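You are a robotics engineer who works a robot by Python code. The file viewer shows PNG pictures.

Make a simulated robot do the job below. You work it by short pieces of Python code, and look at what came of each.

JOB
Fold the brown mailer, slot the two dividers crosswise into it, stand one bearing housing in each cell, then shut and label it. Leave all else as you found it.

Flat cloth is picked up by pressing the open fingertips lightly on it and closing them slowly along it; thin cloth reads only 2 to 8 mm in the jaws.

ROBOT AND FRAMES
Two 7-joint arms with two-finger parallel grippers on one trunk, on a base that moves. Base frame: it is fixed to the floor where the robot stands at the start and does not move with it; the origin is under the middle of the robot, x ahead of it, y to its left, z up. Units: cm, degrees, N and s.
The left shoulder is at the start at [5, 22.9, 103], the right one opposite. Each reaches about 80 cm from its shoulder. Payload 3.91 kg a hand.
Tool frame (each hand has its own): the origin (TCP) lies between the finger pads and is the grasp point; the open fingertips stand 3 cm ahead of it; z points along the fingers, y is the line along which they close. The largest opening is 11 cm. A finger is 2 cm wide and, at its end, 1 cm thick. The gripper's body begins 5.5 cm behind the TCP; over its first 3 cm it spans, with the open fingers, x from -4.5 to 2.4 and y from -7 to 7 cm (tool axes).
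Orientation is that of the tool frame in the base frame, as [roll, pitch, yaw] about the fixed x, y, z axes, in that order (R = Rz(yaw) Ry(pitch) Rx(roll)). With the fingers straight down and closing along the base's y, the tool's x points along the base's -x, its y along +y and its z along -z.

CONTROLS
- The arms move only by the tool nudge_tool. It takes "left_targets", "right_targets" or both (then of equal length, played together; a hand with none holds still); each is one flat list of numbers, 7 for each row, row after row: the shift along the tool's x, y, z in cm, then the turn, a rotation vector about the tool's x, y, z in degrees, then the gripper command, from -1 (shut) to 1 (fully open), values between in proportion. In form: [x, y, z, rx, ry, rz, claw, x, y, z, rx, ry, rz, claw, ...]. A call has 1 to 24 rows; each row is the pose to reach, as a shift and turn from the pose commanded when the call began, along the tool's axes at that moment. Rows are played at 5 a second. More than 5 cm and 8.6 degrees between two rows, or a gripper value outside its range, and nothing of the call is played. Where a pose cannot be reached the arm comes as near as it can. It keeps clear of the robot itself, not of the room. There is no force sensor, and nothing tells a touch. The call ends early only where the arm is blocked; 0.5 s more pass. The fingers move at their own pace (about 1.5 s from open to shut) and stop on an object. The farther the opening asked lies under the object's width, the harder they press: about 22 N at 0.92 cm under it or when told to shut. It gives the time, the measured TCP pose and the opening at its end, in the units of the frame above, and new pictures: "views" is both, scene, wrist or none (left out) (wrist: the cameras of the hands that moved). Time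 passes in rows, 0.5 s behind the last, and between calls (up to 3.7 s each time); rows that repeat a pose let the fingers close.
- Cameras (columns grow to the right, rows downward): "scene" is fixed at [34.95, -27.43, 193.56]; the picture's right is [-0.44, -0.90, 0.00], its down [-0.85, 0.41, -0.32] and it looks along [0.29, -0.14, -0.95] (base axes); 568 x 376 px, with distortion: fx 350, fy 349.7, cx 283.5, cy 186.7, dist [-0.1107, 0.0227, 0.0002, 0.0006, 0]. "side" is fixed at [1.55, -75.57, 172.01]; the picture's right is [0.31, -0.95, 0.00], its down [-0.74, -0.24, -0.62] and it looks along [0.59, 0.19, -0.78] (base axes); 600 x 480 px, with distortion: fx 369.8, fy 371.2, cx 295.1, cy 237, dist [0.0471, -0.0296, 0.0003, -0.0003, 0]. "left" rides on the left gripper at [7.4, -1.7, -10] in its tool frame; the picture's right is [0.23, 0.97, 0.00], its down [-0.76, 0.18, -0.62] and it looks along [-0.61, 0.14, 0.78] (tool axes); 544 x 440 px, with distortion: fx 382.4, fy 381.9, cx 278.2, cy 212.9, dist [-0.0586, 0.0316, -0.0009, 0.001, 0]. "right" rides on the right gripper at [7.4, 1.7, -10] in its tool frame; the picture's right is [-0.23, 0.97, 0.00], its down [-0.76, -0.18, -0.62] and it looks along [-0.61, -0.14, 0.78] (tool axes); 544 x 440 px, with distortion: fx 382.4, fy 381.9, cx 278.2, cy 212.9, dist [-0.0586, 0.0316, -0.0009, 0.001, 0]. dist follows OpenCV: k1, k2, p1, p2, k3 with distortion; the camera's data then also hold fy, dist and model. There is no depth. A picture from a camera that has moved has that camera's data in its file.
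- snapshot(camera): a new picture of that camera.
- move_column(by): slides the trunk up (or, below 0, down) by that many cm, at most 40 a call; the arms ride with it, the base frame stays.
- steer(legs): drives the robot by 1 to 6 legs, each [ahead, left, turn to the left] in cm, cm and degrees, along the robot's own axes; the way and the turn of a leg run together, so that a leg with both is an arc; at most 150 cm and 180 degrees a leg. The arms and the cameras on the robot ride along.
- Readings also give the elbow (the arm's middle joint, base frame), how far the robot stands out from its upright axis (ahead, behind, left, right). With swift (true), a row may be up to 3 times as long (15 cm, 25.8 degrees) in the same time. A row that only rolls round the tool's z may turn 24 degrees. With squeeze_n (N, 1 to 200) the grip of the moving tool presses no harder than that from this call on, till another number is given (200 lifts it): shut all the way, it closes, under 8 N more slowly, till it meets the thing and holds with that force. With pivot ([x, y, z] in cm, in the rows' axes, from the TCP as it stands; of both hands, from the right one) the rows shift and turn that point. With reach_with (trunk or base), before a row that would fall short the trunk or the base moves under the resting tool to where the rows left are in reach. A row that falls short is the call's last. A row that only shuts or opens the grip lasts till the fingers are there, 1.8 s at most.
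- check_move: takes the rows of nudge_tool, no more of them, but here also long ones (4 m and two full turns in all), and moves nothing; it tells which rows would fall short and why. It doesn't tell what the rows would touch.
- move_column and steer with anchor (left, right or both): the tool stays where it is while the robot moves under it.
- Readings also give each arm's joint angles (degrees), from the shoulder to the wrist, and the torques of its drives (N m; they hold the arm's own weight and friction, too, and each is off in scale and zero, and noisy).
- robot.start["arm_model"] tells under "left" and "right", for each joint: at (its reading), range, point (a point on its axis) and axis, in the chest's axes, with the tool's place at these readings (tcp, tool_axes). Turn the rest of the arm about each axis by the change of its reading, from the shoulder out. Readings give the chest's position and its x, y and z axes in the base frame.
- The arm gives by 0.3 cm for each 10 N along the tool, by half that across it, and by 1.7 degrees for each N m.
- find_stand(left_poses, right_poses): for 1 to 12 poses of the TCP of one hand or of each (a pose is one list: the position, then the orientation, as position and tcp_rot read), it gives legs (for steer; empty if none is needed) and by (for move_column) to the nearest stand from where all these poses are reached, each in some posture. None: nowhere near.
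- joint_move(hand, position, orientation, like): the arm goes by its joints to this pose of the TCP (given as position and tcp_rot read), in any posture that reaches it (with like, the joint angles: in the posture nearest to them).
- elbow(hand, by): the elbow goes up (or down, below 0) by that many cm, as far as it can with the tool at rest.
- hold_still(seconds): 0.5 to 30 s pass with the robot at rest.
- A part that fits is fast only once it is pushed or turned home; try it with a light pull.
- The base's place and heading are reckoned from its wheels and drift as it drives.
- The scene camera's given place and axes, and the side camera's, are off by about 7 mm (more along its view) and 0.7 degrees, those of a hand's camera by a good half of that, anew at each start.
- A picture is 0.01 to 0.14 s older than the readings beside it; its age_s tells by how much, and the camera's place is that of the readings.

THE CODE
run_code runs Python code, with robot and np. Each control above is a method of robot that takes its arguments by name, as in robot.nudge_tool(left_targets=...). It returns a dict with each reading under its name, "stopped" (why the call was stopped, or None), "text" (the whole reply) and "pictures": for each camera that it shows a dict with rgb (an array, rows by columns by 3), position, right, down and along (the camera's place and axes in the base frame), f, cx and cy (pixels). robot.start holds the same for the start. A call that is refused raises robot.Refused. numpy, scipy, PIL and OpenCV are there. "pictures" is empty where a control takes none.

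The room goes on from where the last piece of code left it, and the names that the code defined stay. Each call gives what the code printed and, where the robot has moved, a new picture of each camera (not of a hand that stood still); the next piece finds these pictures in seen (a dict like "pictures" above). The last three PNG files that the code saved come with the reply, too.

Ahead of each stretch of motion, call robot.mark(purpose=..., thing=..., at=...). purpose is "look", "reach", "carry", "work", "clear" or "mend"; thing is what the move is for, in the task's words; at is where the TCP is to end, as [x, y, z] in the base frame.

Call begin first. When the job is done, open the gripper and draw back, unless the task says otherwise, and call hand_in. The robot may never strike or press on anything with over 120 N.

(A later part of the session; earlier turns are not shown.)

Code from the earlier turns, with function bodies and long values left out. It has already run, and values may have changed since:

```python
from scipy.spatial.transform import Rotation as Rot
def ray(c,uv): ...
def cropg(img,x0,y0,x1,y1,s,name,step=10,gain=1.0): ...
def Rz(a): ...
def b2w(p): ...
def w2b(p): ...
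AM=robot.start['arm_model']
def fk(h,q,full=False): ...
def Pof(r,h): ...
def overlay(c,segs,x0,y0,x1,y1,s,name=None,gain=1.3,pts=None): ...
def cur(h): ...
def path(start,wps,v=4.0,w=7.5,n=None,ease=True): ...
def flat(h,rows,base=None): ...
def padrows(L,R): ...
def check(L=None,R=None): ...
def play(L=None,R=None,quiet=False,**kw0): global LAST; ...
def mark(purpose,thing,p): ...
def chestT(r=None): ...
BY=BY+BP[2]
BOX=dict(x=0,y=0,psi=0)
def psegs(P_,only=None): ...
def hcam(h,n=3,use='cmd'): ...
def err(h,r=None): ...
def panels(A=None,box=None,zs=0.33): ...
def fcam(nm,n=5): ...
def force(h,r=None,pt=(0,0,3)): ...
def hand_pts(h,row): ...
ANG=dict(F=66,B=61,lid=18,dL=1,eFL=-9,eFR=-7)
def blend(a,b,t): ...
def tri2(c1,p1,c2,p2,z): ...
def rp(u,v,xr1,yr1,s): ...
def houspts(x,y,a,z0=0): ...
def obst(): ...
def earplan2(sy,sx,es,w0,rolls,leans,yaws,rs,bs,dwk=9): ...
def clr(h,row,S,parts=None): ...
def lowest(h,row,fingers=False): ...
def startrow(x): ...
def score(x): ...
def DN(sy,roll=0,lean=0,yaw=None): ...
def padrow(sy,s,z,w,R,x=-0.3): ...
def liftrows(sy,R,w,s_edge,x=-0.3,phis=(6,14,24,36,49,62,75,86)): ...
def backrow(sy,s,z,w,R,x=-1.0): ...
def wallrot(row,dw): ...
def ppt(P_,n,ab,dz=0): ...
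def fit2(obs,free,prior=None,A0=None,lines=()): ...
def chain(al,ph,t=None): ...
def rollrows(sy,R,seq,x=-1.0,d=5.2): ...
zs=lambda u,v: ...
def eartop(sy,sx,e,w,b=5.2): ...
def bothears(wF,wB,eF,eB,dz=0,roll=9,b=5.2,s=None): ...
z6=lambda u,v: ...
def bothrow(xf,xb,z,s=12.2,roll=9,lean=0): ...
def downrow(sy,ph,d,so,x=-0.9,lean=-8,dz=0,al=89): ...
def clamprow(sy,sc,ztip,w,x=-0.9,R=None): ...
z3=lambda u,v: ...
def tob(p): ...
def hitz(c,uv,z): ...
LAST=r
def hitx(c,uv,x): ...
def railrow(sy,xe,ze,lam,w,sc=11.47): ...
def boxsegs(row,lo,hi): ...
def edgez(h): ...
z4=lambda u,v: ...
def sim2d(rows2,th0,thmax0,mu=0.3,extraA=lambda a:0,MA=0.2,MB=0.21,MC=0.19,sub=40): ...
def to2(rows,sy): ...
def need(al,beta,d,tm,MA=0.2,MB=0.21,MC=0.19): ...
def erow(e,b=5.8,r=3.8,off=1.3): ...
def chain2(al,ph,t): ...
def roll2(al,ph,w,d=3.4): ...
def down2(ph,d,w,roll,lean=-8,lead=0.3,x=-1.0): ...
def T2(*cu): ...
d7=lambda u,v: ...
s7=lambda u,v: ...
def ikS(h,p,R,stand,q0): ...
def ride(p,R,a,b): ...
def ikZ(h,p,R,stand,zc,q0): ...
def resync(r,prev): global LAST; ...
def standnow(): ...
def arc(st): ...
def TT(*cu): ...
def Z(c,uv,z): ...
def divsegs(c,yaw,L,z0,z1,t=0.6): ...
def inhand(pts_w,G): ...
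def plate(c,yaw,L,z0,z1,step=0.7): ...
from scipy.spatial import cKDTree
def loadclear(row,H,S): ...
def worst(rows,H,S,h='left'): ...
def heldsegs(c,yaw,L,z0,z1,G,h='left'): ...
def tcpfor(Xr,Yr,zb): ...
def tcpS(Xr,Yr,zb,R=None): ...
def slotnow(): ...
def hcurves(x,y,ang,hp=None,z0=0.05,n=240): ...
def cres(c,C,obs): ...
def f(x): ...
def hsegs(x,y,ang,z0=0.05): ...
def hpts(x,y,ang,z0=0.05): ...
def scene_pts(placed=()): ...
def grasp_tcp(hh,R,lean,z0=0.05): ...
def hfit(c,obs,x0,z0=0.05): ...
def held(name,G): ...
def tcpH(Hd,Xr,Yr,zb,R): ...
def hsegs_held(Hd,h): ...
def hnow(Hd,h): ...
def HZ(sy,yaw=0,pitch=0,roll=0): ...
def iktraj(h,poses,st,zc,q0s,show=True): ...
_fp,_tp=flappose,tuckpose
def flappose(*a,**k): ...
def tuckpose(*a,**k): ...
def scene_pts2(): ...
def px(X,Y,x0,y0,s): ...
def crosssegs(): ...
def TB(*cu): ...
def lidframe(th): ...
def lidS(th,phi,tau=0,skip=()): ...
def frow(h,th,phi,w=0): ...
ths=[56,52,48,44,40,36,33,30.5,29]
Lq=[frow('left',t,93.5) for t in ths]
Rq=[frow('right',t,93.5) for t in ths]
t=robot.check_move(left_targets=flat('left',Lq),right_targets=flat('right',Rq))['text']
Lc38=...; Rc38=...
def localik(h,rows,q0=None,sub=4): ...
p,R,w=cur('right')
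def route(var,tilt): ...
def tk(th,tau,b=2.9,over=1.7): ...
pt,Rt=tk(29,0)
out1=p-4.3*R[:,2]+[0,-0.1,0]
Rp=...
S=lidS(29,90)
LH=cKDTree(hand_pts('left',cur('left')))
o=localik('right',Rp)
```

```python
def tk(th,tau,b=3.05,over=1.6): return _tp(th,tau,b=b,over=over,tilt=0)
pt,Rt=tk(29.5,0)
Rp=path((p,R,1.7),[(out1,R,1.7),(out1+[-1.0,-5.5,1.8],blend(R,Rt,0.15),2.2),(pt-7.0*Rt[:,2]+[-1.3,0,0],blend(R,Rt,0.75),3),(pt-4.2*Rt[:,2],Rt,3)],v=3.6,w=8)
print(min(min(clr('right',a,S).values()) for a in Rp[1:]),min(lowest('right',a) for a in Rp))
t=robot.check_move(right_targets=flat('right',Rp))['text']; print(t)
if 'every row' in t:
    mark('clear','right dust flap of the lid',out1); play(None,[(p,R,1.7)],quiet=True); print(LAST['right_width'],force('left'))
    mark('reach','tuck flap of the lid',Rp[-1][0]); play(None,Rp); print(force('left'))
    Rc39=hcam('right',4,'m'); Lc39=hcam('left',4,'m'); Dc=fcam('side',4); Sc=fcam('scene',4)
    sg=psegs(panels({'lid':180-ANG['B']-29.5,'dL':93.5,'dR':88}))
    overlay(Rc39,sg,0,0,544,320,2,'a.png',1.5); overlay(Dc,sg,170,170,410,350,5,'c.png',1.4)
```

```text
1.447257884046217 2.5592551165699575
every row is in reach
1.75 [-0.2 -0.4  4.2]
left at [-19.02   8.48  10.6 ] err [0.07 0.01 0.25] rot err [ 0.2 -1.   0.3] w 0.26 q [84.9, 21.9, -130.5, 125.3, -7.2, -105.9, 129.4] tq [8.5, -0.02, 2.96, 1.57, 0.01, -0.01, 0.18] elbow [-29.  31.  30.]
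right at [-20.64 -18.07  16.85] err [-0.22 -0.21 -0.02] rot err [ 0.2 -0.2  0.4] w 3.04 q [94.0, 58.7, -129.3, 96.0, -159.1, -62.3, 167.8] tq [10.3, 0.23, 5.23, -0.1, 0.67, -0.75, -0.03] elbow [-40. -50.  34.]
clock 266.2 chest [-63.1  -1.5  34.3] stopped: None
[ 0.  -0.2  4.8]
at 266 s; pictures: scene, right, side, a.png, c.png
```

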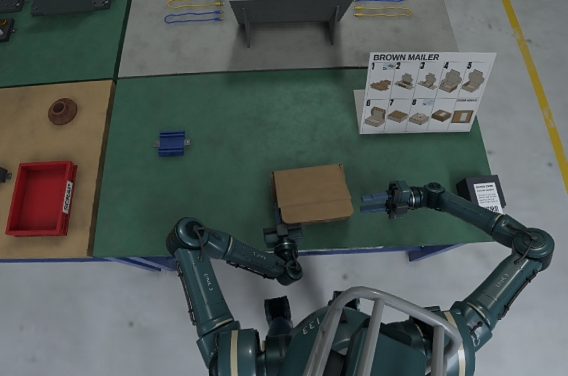

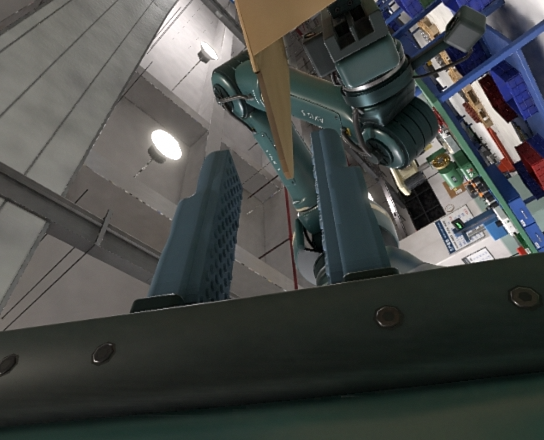

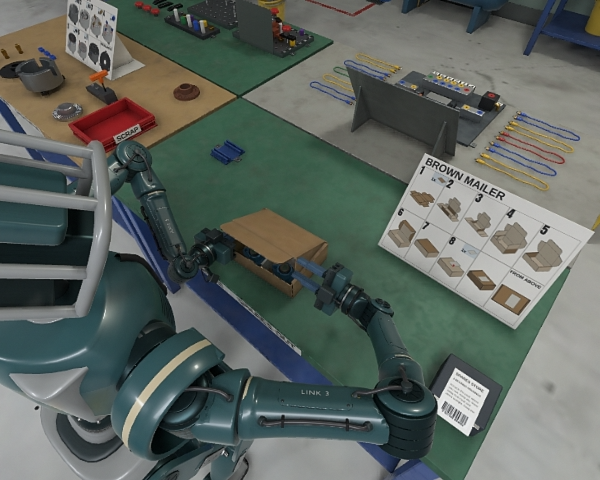

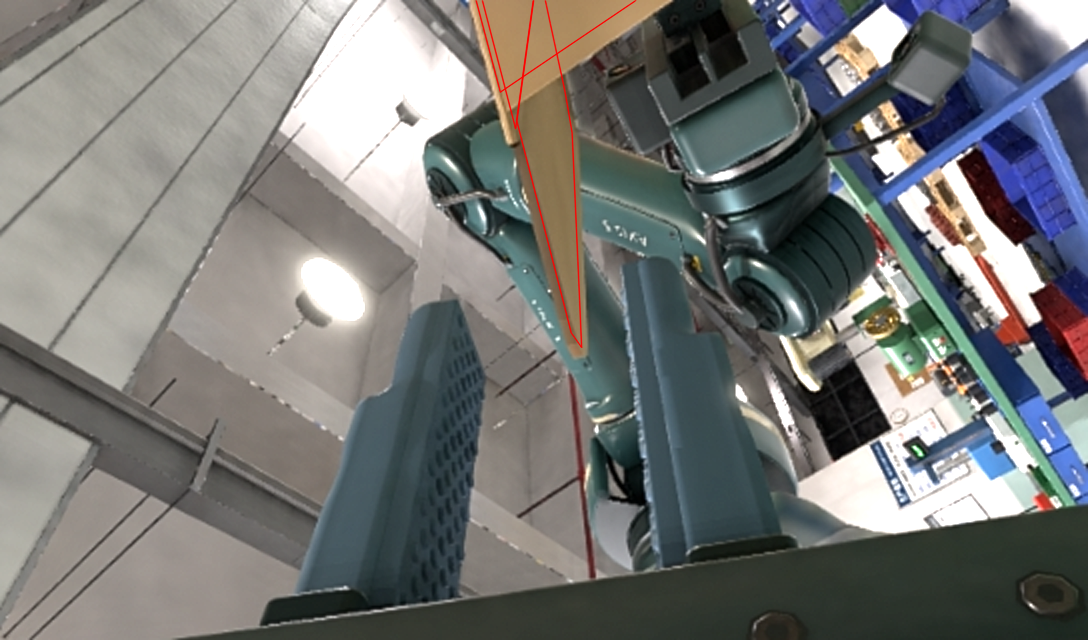

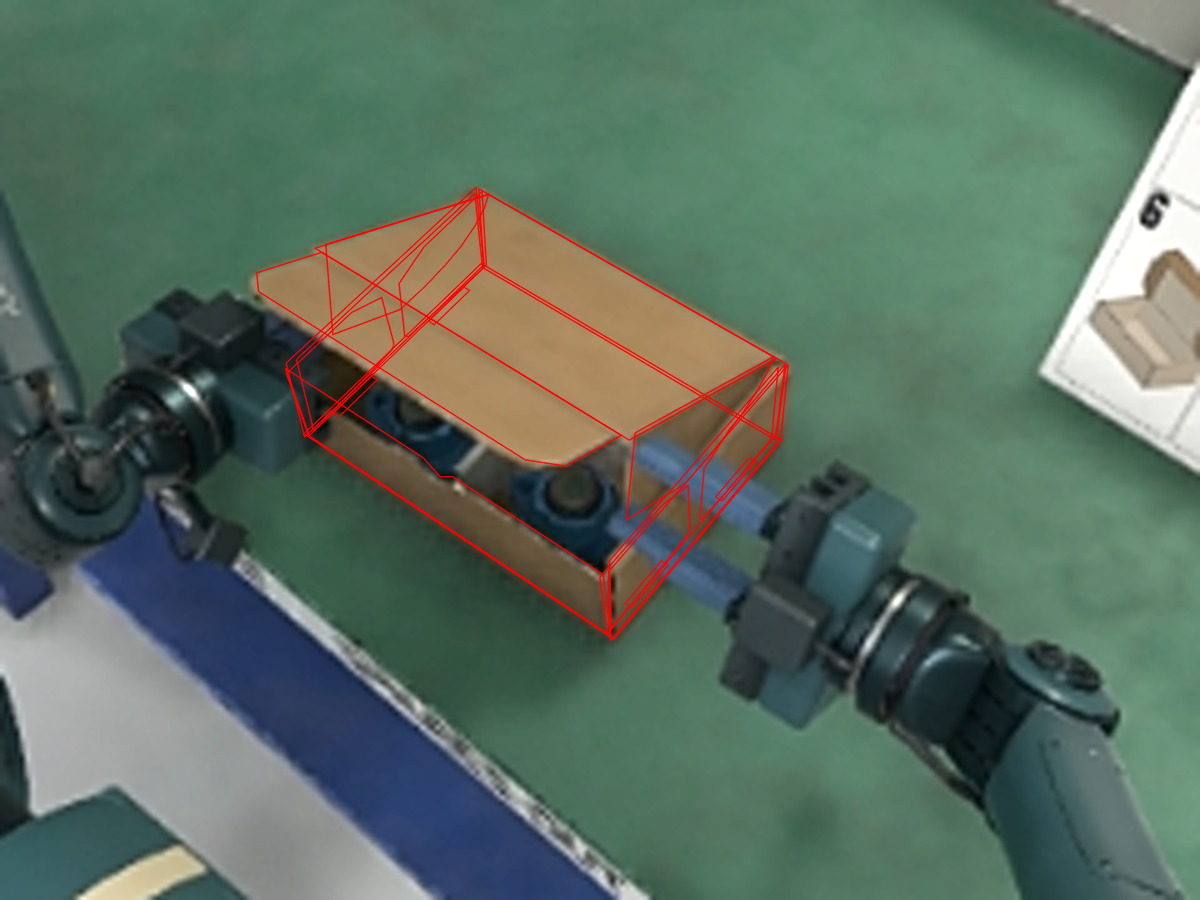

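```python
eR=np.array([-0.2,-0.15,0.0]); pt,Rt=tk(29.2,0)
Rp=path('right',[(pt-eR,Rt,2.0)],n=3)
fo=[(tk(29.2,t)[0]-eR,tk(29.2,t)[1],0) for t in np.linspace(8,97,12)]+[(tk(a,b)[0]-eR,tk(a,b)[1],0) for a,b in ((25,97),(21,96),(17,93))]
t=robot.check_move(right_targets=flat('right',Rp+fo))['text']; print(t)
if 'every row' in t:
    mark('reach','tuck flap of the lid',pt); play(None,Rp)
    print(Rt.T@(w2b(Pof(LAST,'right'))-pt))
    Rc40=hcam('right',4,'m'); sg=psegs(panels({'lid':180-ANG['B']-29.2,'dL':93.5,'dR':88}))
    overlay(Rc40,sg,130,0,430,320,3,'a.png',1.5)
```

```text
every row is in reach
left at [-18.99   8.4   10.61] err [ 0.1  -0.07  0.26] rot err [ 0.2 -1.1  0.2] w 0.26 q [85.9, 21.9, -130.4, 126.0, -6.3, -106.0, 129.5] tq [9.06, 0.4, 3.09, 1.53, 0.11, -0.13, 0.14] elbow [-29.  32.  31.]
right at [-20.79 -13.67  16.79] err [-0.4  -0.15  0.01] rot err [ 0.3 -0.2  0.4] w 1.94 q [95.2, 53.8, -130.0, 99.5, -153.7, -56.2, 164.1] tq [11.4, -0.67, 4.86, -0.07, 0.63, -0.75, -0.01] elbow [-38. -49.  34.]
clock 267.4 chest [-62.8  -1.5  33.9] stopped: None
[-0.18104499  0.09476515  0.00435433]
at 267 s; pictures: scene, right, side, a.png
```

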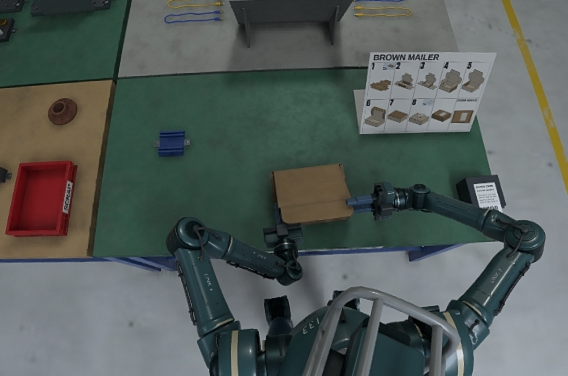

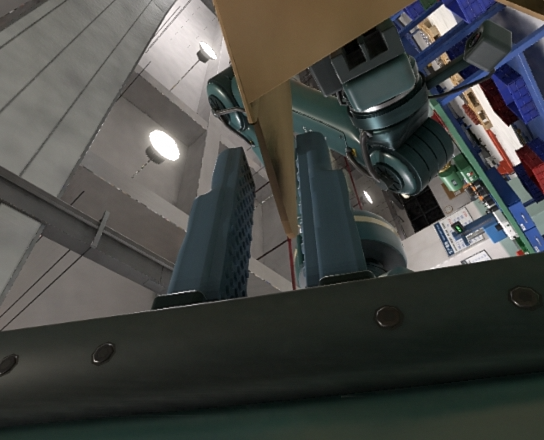

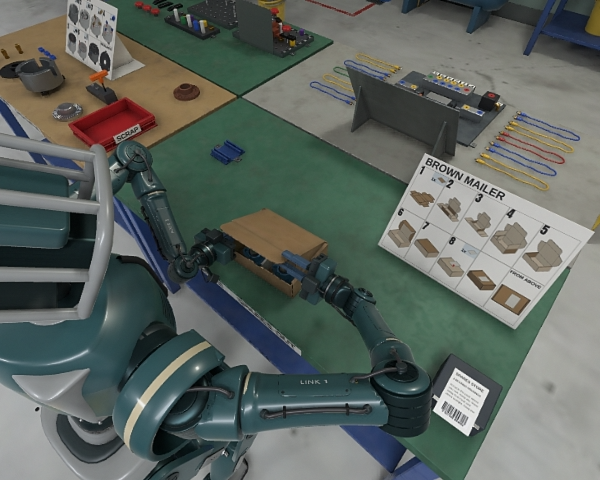

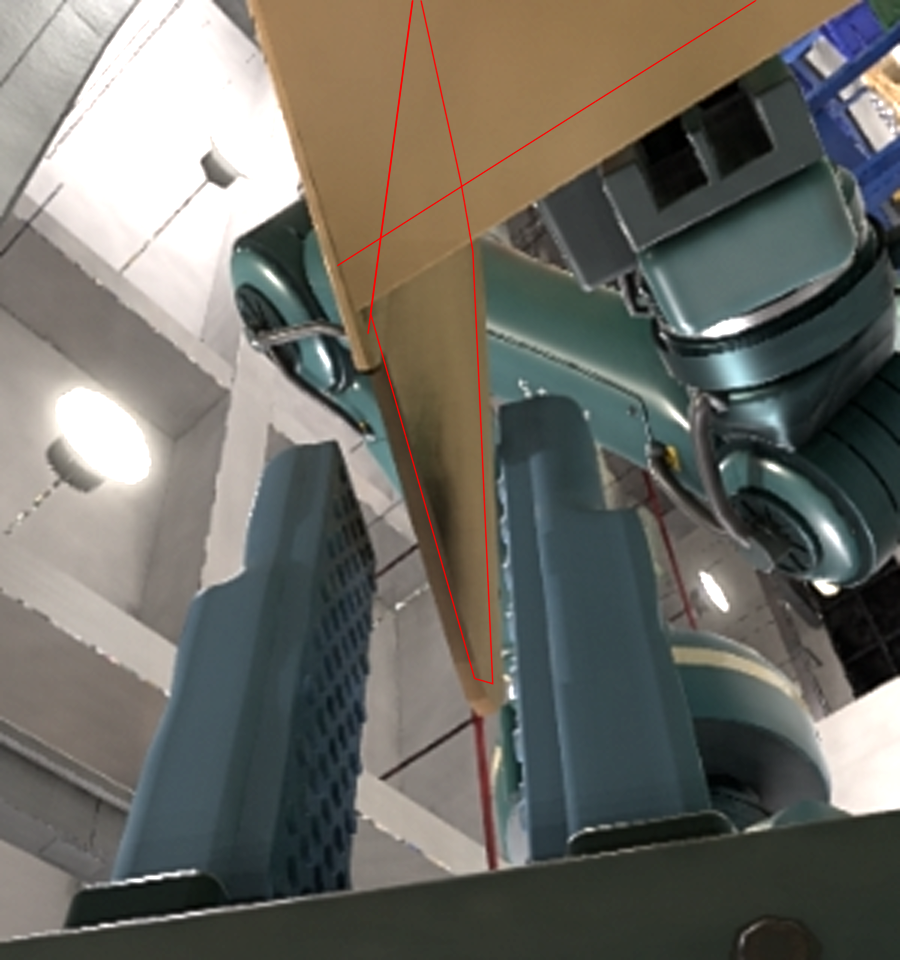

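```python
cropg(Rc39['rgb'],230,30,320,190,7,'a.png',10,1.3); cropg(Rc40['rgb'],230,80,320,250,7,'b.png',10,1.3); cropg(Lc39['rgb'],240,0,470,220,5,'c.png',20,1.8)
```

```text
at 267 s; pictures: a.png, b.png, c.png
```

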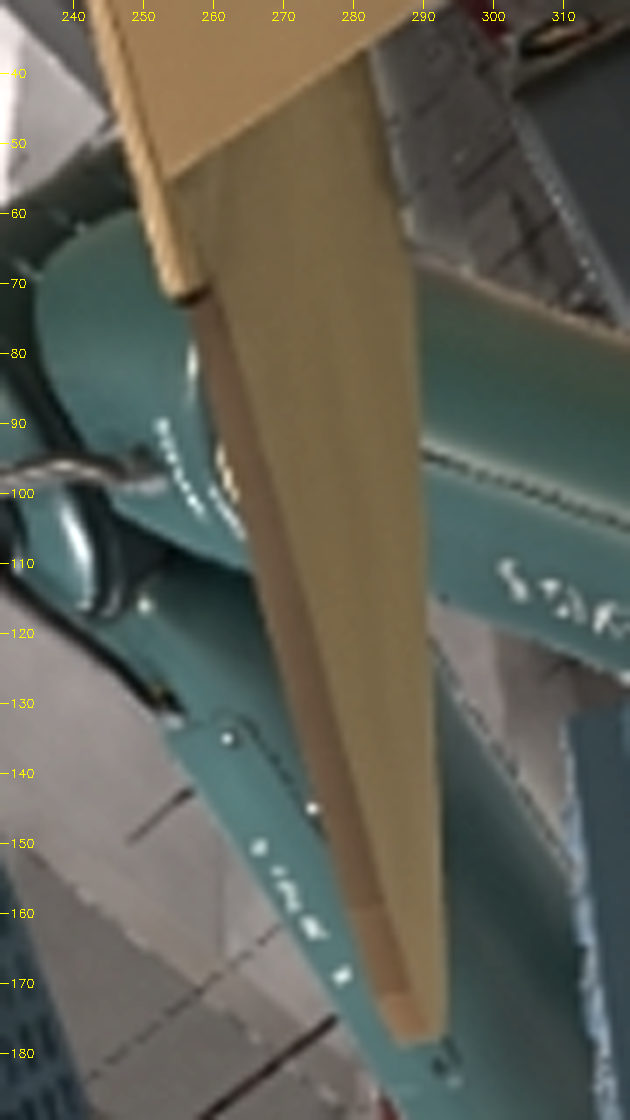

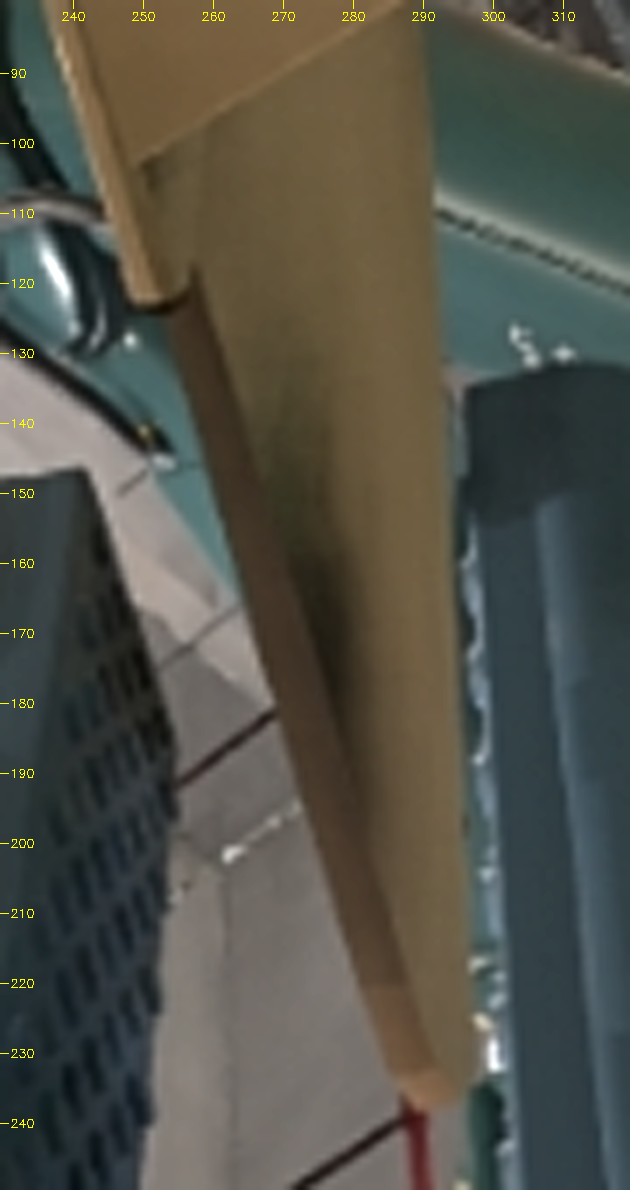

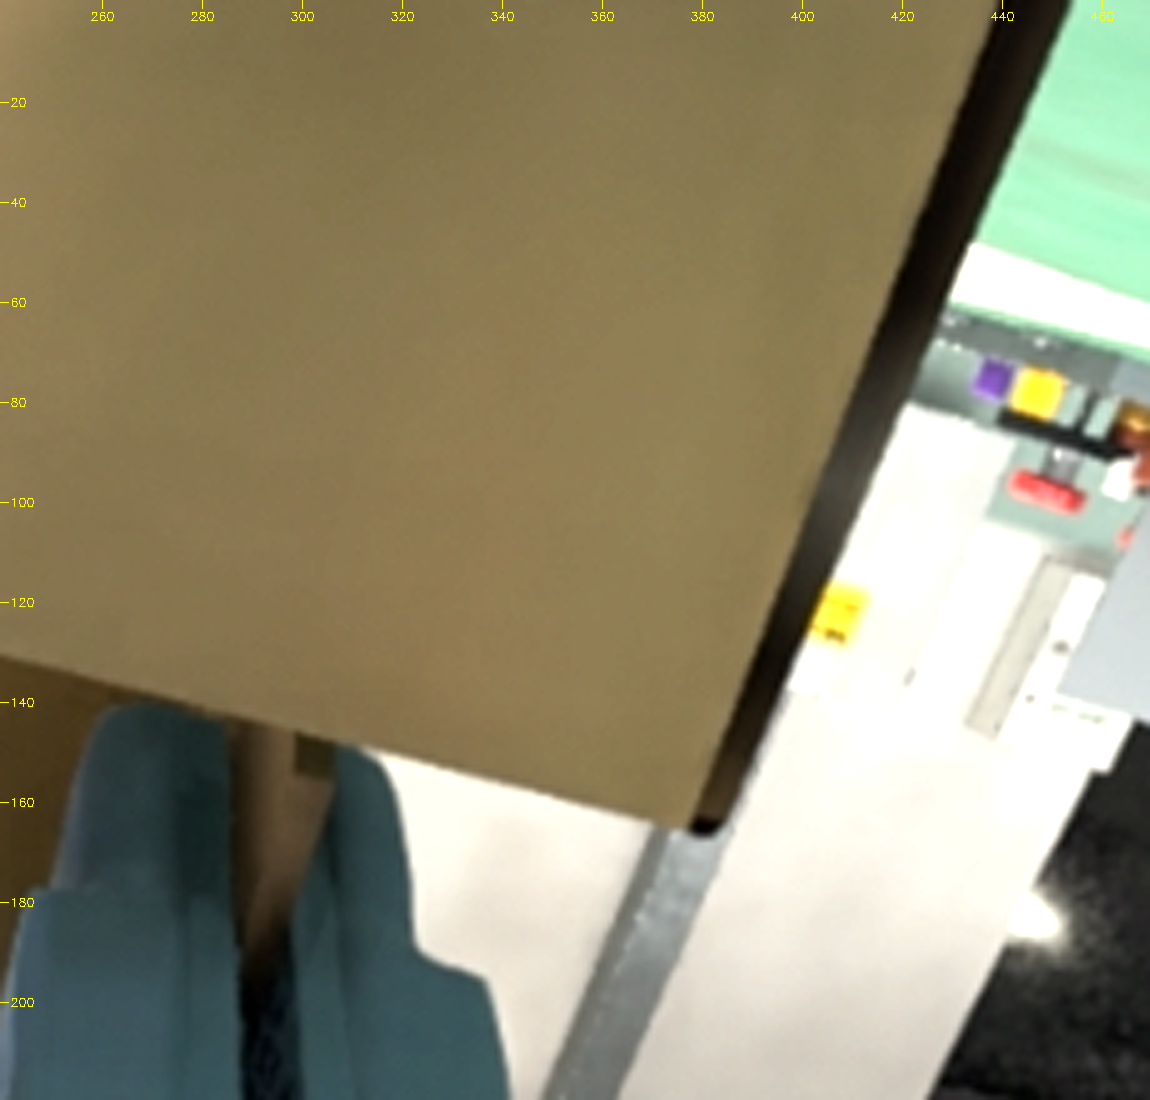

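```python
H,A,N,Y=lidframe(29.2)
def inlid(p): return np.array([(p-H)@A,(p-H)@N,(p-H)@Y]).round(2)
for nm,a,b in [('flap hinge end',(253,55),(248.5,103)),('lid corner outer',(253.5,72),(249,123.3)),('lid corner inner',(257.5,71),(254,122.5)),('tuck root inner',(259.5,69),(257,117.5)),('tuck round start inner',(284,158.7),(287,220.3)),('tuck round start outer',(279.5,159.5),(281.5,220.8))]:
    q,e_=TT((Rc39,a),(Rc40,b)); print(nm,inlid(q),e_)
    out=[]
    for c,uv in ((Rc39,a),(Rc40,b)):
        yy=-10.25 if 'tuck' in nm else -10.8
        d=Rz(BY).T@ray(c,uv)[0]; o=w2b(c['position']); out.append(inlid(o+d*((yy-(o-H)@Y)/(d@Y))))
    print('    on the plane',out)
print('TCP',inlid(w2b(Pof(LAST,'right'))))
print('front wall L top outer',hitz(Lc39,(378,165.5),7.3), 'R',hitz(Rc38,(176,160),7.3))
for c,uv,yy in ((Lc39,(378,165.5),11.45),(Rc38,(176,160),-11.45),(Lc38,(378,162),11.45)):
    d=Rz(BOX['psi']).T@Rz(BY).T@ray(c,uv)[0]; o=tob(w2b(c['position'])); print((o+d*(yy-o[1])/d[1]).round(2))
```

```text
flap hinge end [ 15.74   0.09 -11.17] [2.  2.6]
    on the plane [array([ 15.82,  -0.02, -10.8 ]), array([ 15.92,   0.1 , -10.8 ])]
lid corner outer [ 16.38  -0.07 -11.12] [1.8 2.4]
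    on the plane [array([ 16.46,  -0.18, -10.8 ]), array([ 16.55,  -0.06, -10.8 ])]
lid corner inner [ 16.35   0.1  -11.23] [1.7 2.3]
    on the plane [array([ 16.46,  -0.02, -10.8 ]), array([ 16.56,   0.09, -10.8 ])]
tuck root inner [ 16.47   0.14 -10.65] [1.8 2.3]
    on the plane [array([ 1.657e+01,  1.000e-02, -1.025e+01]), array([ 16.67,   0.13, -10.25])]
tuck round start inner [ 20.69   0.17 -10.7 ] [1.4 1.7]
    on the plane [array([ 20.94,   0.05, -10.25]), array([ 21.07,   0.16, -10.25])]
tuck round start outer [ 20.73  -0.05 -10.62] [1.4 1.7]
    on the plane [array([ 20.94,  -0.16, -10.25]), array([ 21.05,  -0.05, -10.25])]
TCP [ 19.43   0.09 -11.7 ]
front wall L top outer [-9.53775731 11.33000563  7.3       ] R [ -9.440106   -11.40149456   7.3       ]
[-9.28 11.45  7.37]
[ -9.33 -11.45   7.33]
[-9.1  11.45  7.48]
at 267 s; pictures: none, as the robot has not moved
```

```python
ANG['B']=90.2; ANG['F']=84.8; TH1=29.7
H,A,N,Y=lidframe(TH1)
p,R,w=cur('right'); mark('reach','tuck flap of the lid',p); play(None,[(p,R,0.9),(p,R,0)]); print(force('left'),force('right'))
print('TCP',inlid(w2b(Pof(LAST,'right'))))
bT=inlid(w2b(Pof(LAST,'right')))[0]-16.2; oT=10.25+inlid(w2b(Pof(LAST,'right')))[2]+3.05; print(bT,oT)
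ET=err('right')
def trow(th,tau,w=0):
    p_,R_=_tp(th,tau,b=bT,over=oT,tilt=0); return (p_-ET,R_,w)
print(trow(TH1,0)[0]-p)
def presspose(th,a,y,gap,pitch=52):
    H,A,N,Y=lidframe(th); R_=DN(1,0,-(90-pitch)); pt=H+a*A+y*Y-(0.14+gap)*N
    return pt-R_@np.array([np.sign(pitch+th-90)*-1.0*0+1.0*(1 if pitch+th<90 else -1),0,3.05]),R_
pl,Rl_,_=cur('left'); o1=pl-4.3*Rl_[:,2]+[0,0.1,0]
pp,Rp_=presspose(TH1,14.2,2.0,2.2); print(pp)
Lq=path((pl,Rl_,1.7),[(o1,Rl_,1.7),(o1+[-0.5,5,1.5],blend(Rl_,Rp_,0.1),1.5),(np.array([-23.5,14,19]),blend(Rl_,Rp_,0.6),0.8),(np.array([-22,8,22]),blend(Rl_,Rp_,0.95),0),(pp,Rp_,0)],v=3.8,w=7)
taus=np.r_[4,np.linspace(12,93,11),97]; k0=5
Rq=[cur('right')]*k0+[trow(TH1,t) for t in taus]; n=max(len(Lq),len(Rq)); Lq,Rq,_=padrows(Lq,Rq); ta=[0]*k0+list(taus)+[97]*5
o=localik('left',Lq)
for i,(a,b) in enumerate(zip(Lq,Rq)):
    c=clr('left',a,lidS(TH1,88,ta[i])); k=min(c,key=c.get)
    print(i,a[0].round(1),round(ta[i]),k,round(c[k],1),'hands',round(cKDTree(hand_pts('left',a)).query(hand_pts('right',b))[0].min(),1),o[i][0].round(0))
check(Lq,Rq)
```

```text
left at [-18.98   8.41  10.62] err [ 0.11 -0.06  0.27] rot err [ 0.2 -1.   0.2] w 0.26 q [85.9, 21.9, -130.4, 126.1, -6.2, -106.0, 129.5] tq [9.26, 0.5, 3.17, 1.33, 0.17, -0.01, 0.12] elbow [-29.  32.  30.]
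right at [-20.74 -13.69  16.78] err [-0.35 -0.17 -0.  ] rot err [ 0.3 -0.2  0.4] w 0.2 q [95.2, 53.8, -130.0, 99.3, -153.8, -56.3, 164.2] tq [12.11, -0.23, 5.38, 0.37, 0.79, -0.93, -0.02] elbow [-38. -49.  34.]
clock 268.4 chest [-62.8  -1.5  33.9] stopped: None
[-1.7 -0.5  5.3] [ 0.1  0.5 -1.7]
TCP [ 19.08   0.08 -11.72]
2.879999999999999 1.5799999999999992
[0.04220006 0.00171926 0.07330722]
[-16.74061641   0.13885521  19.48716094]
0 [-20.8   8.4  10.6] 0 ('f+', 'dL') 0.4 hands 12.5 [  81.   25. -127.  129.  -10. -108.  124.]
1 [-23.5   9.1  11.6] 0 ('f-', 'dL') 1.5 hands 14.0 [  76.   28. -123.  135.  -14. -112.  118.]
2 [-23.7  12.5  12.4] 0 ('f-', 'dL') 2.8 hands 17.1 [  75.   38. -121.  140.  -17. -107.  114.]
3 [-23.8  13.6  14. ] 0 ('rail', 'tuck') 3.2 hands 18.2 [  77.   44. -115.  144.   -9. -102.  110.]
4 [-23.7  13.9  16.2] 0 ('rail', 'tuck') 3.5 hands 18.5 [  81.   47. -108.  144.    6.  -99.  106.]
5 [-23.6  14.   18.4] 4 ('f-', 'tuck') 3.9 hands 19.0 [  87.   49. -101.  144.   23.  -97.  103.]
6 [-23.3  13.1  20.2] 12 ('f-', 'tuck') 3.8 hands 18.5 [ 92.  47. -95. 144.  38. -96. 100.]
7 [-22.6  10.   21.6] 20 ('f-', 'tuck') 3.1 hands 16.3 [ 96.  40. -92. 139.  51. -96. 100.]
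8 [-21.5   6.8  22. ] 28 ('f+', 'tuck') 3.6 hands 13.9 [ 98.  33. -92. 132.  58. -95. 100.]
9 [-19.8   3.9  21.5] 36 ('f+', 'lid') 3.1 hands 11.4 [ 99.  27. -93. 125.  58. -93. 100.]
10 [-17.8   1.3  20.3] 44 ('f+', 'lid') 2.7 hands 9.0 [ 98.  22. -95. 118.  58. -90.  99.]
11 [-16.7   0.1  19.5] 52 ('f+', 'lid') 2.5 hands 7.8 [ 98.  19. -96. 114.  57. -89.  99.]
12 [-16.7   0.1  19.5] 61 ('f+', 'lid') 2.5 hands 8.1 [ 98.  19. -97. 114.  58. -88.  99.]
13 [-16.7   0.1  19.5] 69 ('f+', 'lid') 2.5 hands 8.3 [ 99.  19. -97. 114.  58. -88.  99.]
14 [-16.7   0.1  19.5] 77 ('f+', 'lid') 2.5 hands 8.6 [ 99.  19. -98. 114.  58. -87.  99.]
15 [-16.7   0.1  19.5] 85 ('f+', 'lid') 2.5 hands 8.9 [100.  19. -98. 114.  58. -87. 100.]
16 [-16.7   0.1  19.5] 93 ('f+', 'lid') 2.5 hands 9.1 [100.  19. -99. 114.  59. -86. 100.]
17 [-16.7   0.1  19.5] 97 ('f+', 'lid') 2.5 hands 9.3 [100.  19. -99. 114.  59. -86. 100.]
18 rows: left hand would fall short: row 5, 6, 7, 8 (row 5: joint 4 at its end (1 is at the shoulder); short by 2.3 cm and 6.0 degrees; another posture of the arm reaches the last pose; with reach_with the robot looks for a place from which the rows are in reach)
at 268 s; pictures: scene, right, side
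```

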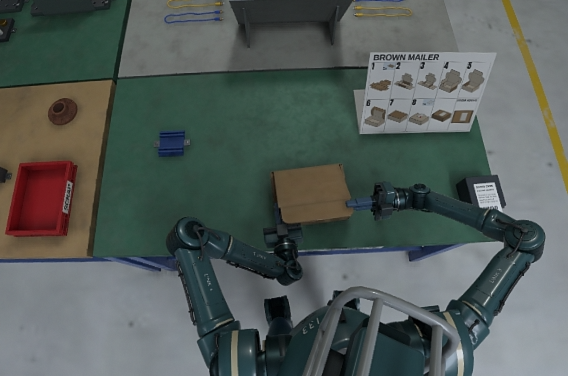

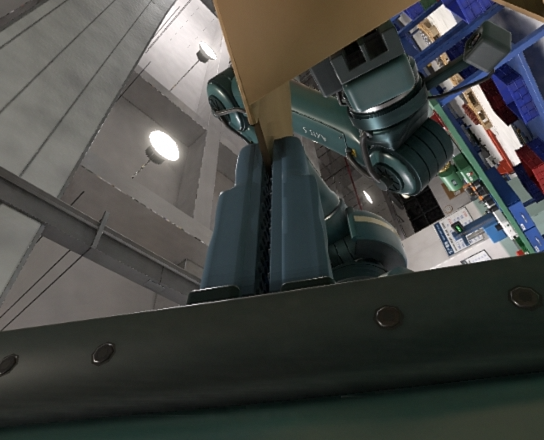

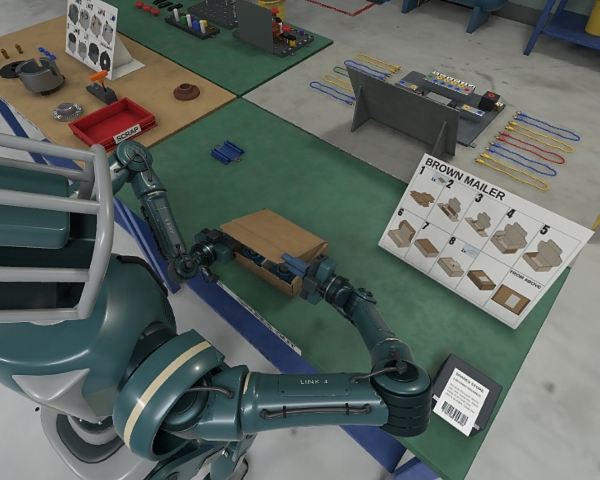

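```python
pp,Rp_=presspose(TH1,14.0,2.5,2.2,62); print(pp)
o1=pl-4.0*Rl_[:,2]+[0,0.1,0]
Lq=path((pl,Rl_,1.7),[(o1,Rl_,1.7),(o1+[0.3,4.3,0.6],blend(Rl_,Rp_,0.08),1.5),(np.array([-18.5,14.5,15.5]),blend(Rl_,Rp_,0.5),0.6),(np.array([-16.5,9,20.3]),blend(Rl_,Rp_,0.9),0),(pp,Rp_,0)],v=3.5,w=7)
k0=4
Rq=[cur('right')]*k0+[trow(TH1,t) for t in taus]; Lq,Rq,_=padrows(Lq,Rq); ta=[0]*k0+list(taus)+[97]*5
o=localik('left',Lq); mn=9
for i,(a,b) in enumerate(zip(Lq,Rq)):
    c=clr('left',a,lidS(TH1,88,ta[i])); k=min(c,key=c.get); mn=min(mn,c[k]) if i else mn
    print(i,a[0].round(1),round(ta[i]),k,round(c[k],1),'hands',round(cKDTree(hand_pts('left',a)).query(hand_pts('right',b))[0].min(),1),o[i][0].round(0))
t=robot.check_move(left_targets=flat('left',Lq),right_targets=flat('right',Rq))['text']; print(t,mn)
```

```text
[-17.80453249   0.61153407  18.59249353]
0 [-20.8   8.4  10.7] 0 ('f+', 'dL') 0.4 hands 12.5 [  81.   25. -127.  129.  -10. -108.  124.]
1 [-22.9   9.4  11.5] 0 ('f-', 'dL') 0.9 hands 14.0 [  77.   29. -123.  134.  -14. -111.  119.]
2 [-22.7  12.7  11.9] 0 ('f-', 'dL') 2.4 hands 16.9 [  77.   39. -121.  138.  -15. -104.  115.]
3 [-21.7  13.7  12.8] 0 ('rail', 'tuck') 1.4 hands 17.5 [  79.   44. -116.  140.   -4.  -96.  111.]
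4 [-20.   14.3  14. ] 4 ('rail', 'tuck') -0.2 hands 17.8 [  84.   48. -110.  139.   10.  -89.  106.]
5 [-18.5  14.5  15.5] 12 ('rail', 'tuck') 0.1 hands 17.9 [  88.   49. -105.  137.   24.  -84.  100.]
6 [-17.6  13.6  17.3] 20 ('f-', 'lid') 3.4 hands 17.1 [  93.   47. -100.  133.   39.  -83.   95.]
7 [-16.8  11.4  19.4] 28 ('f-', 'dL') 2.9 hands 15.8 [ 96.  42. -96. 127.  53. -84.  91.]
8 [-16.5   8.7  20.3] 36 ('f+', 'dL') 3.0 hands 14.2 [ 98.  36. -94. 121.  63. -85.  88.]
9 [-16.8   5.4  20. ] 44 ('f+', 'lid') 2.7 hands 11.7 [ 98.  30. -94. 117.  66. -86.  90.]
10 [-17.4   2.1  19.2] 52 ('f+', 'lid') 1.5 hands 9.3 [ 98.  23. -95. 113.  67. -87.  93.]
11 [-17.8   0.6  18.6] 61 ('f+', 'lid') 0.8 hands 8.4 [ 98.  20. -95. 112.  68. -87.  94.]
12 [-17.8   0.6  18.6] 69 ('f+', 'lid') 0.8 hands 8.6 [ 98.  20. -96. 112.  68. -86.  94.]
13 [-17.8   0.6  18.6] 77 ('f+', 'lid') 0.8 hands 8.9 [ 99.  20. -96. 112.  68. -86.  95.]
14 [-17.8   0.6  18.6] 85 ('f+', 'lid') 0.8 hands 9.2 [ 99.  20. -97. 112.  69. -85.  95.]
15 [-17.8   0.6  18.6] 93 ('f+', 'lid') 0.8 hands 9.4 [100.  20. -97. 112.  69. -85.  95.]
16 [-17.8   0.6  18.6] 97 ('f+', 'lid') 0.8 hands 9.6 [100.  20. -97. 112.  69. -85.  95.]
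every row is in reach -0.16211328542563663
at 268 s; pictures: scene, side
```

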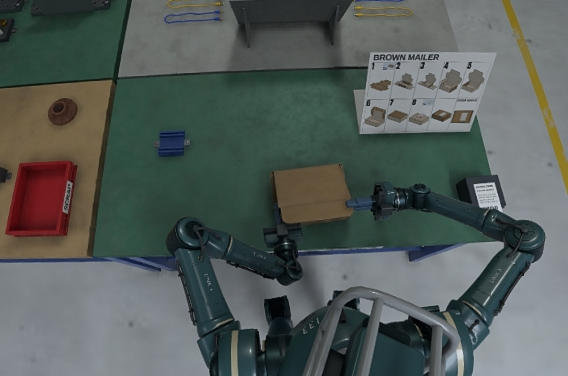

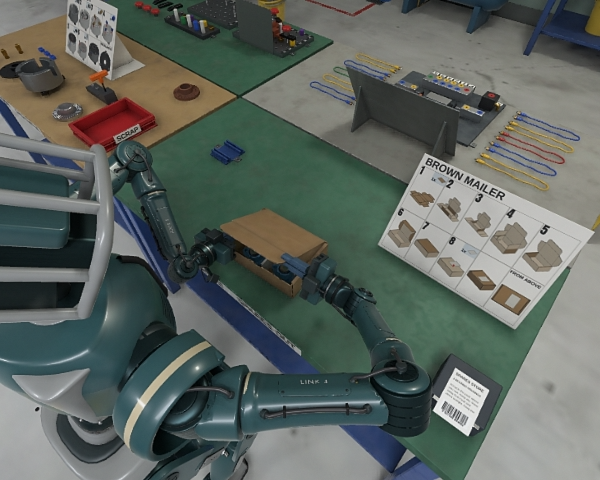

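```python
def presspose(th,a,y,gap,pitch=62):
    H,A,N,Y=lidframe(th); R_=DN(1,0,-(90-pitch)); pt=H+a*A+y*Y-(0.14+gap)*N
    return pt-R_@np.array([1.0,0,3.05]),R_
pp,Rp_=presspose(TH1,13.5,2.5,1.8,65); print(pp)
Lq=path((pl,Rl_,1.7),[(o1,Rl_,1.7),(o1+[0.3,4.8,0.6],blend(Rl_,Rp_,0.08),1.5),(np.array([-18.3,15.8,15.5]),blend(Rl_,Rp_,0.5),0.6),(np.array([-15.8,9.5,20.3]),blend(Rl_,Rp_,0.9),0),(pp,Rp_,0)],v=3.5,w=7)
k0=5
Rq=[cur('right')]*k0+[trow(TH1,t) for t in taus]; Lq,Rq,_=padrows(Lq,Rq); ta=[0]*k0+list(taus)+[97]*5
mn=[round(min(clr('left',a,lidS(TH1,88,ta[i])).values()),1) for i,a in enumerate(Lq)]; print(mn)
t=robot.check_move(left_targets=flat('left',Lq),right_targets=flat('right',Rq))['text']; print(t)
if 'every row' in t and min(mn[1:])>0.6:
    mark('clear','left dust flap of the lid',o1); play([(pl,Rl_,1.7)],quiet=True); print(LAST['left_width'],force('right'))
    mark('work','tuck flap of the lid',Rq[-1][0]); play(Lq,Rq); print(force('left'),force('right'))
    Rc41=hcam('right',4,'m'); Lc41=hcam('left',4,'m'); Dc=fcam('side',4); Sc=fcam('scene',4)
    sg=psegs(panels({'lid':180-ANG['B']-TH1,'dL':88,'dR':88,'tuck':97}))
    overlay(Rc41,sg,0,0,544,320,2,'a.png',1.5); overlay(Lc41,sg,0,0,544,320,2,'b.png',1.5); overlay(Dc,sg,170,170,410,350,5,'c.png',1.4)
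```

```text
[-15.63696559   0.66753667  18.96065   ]
[np.float64(0.4), np.float64(1.0), np.float64(2.1), np.float64(2.1), np.float64(0.6), np.float64(0.3), np.float64(1.4), np.float64(4.2), np.float64(3.4), np.float64(3.3), np.float64(3.2), np.float64(2.5), np.float64(2.1), np.float64(2.1), np.float64(2.1), np.float64(2.1), np.float64(2.1), np.float64(2.1)]
every row is in reach
at 268 s; pictures: scene, side
```

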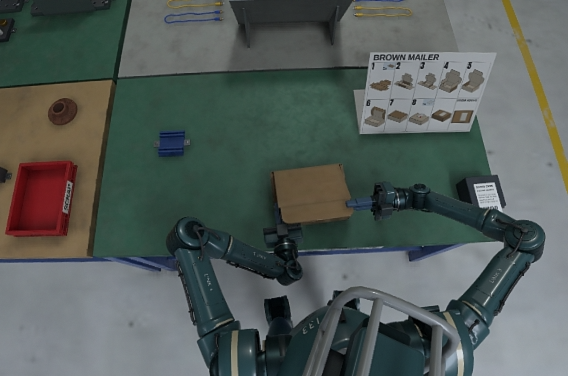

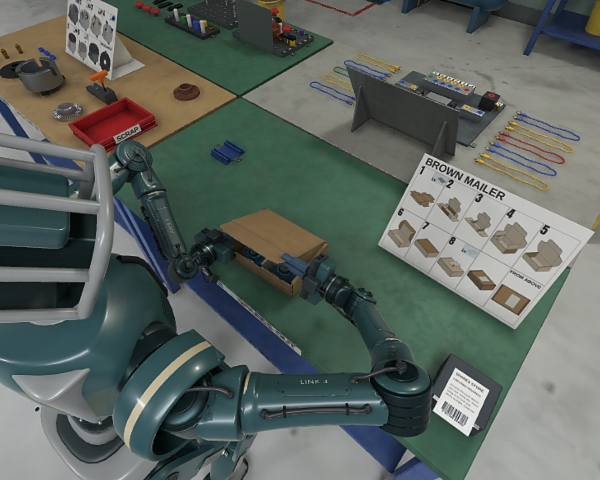

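```python
mark('clear','left dust flap of the lid',o1); play([(pl,Rl_,1.7)],quiet=True); print(LAST['left_width'],force('right'))
mark('work','tuck flap of the lid',Rq[-1][0]); play(Lq,Rq); print(force('left'),force('right'))
Rc41=hcam('right',4,'m'); Lc41=hcam('left',4,'m'); Dc=fcam('side',4); Sc=fcam('scene',4)
sg=psegs(panels({'lid':180-ANG['B']-TH1,'dL':88,'dR':88,'tuck':97}))
overlay(Rc41,sg,0,0,544,320,2,'a.png',1.5); overlay(Lc41,sg,0,0,544,320,2,'b.png',1.5); overlay(Dc,sg,170,170,410,350,5,'c.png',1.4);
```

```text
1.72 [-0.1  0.1 -0.5]
left at [-15.54   0.72  19.14] err [0.1  0.06 0.18] rot err [-0.1 -0.2  0.1] w 0.0 q [102.4, 19.6, -99.6, 105.2, 74.5, -80.6, 89.4] tq [12.81, -0.12, 6.48, -1.16, -0.35, -0.07, -0.03] elbow [-29.  30.  40.]
right at [-19.39 -13.61  12.72] err [-0.44 -0.13 -0.05] rot err [ 0.1 -0.1  0.4] w 0.2 q [83.6, 51.2, -121.8, 91.1, -158.3, -58.3, 68.1] tq [11.7, 1.32, 5.18, -1.36, 0.75, 0.28, -0.26] elbow [-37. -48.  31.]
clock 273.1 chest [-62.9  -1.5  34.2] stopped: None
[ 0.7 -0.3 -1.1] [-3.9 -1.1  1.9]
at 273 s; pictures: scene, right, left, side, a.png, b.png, c.png
```

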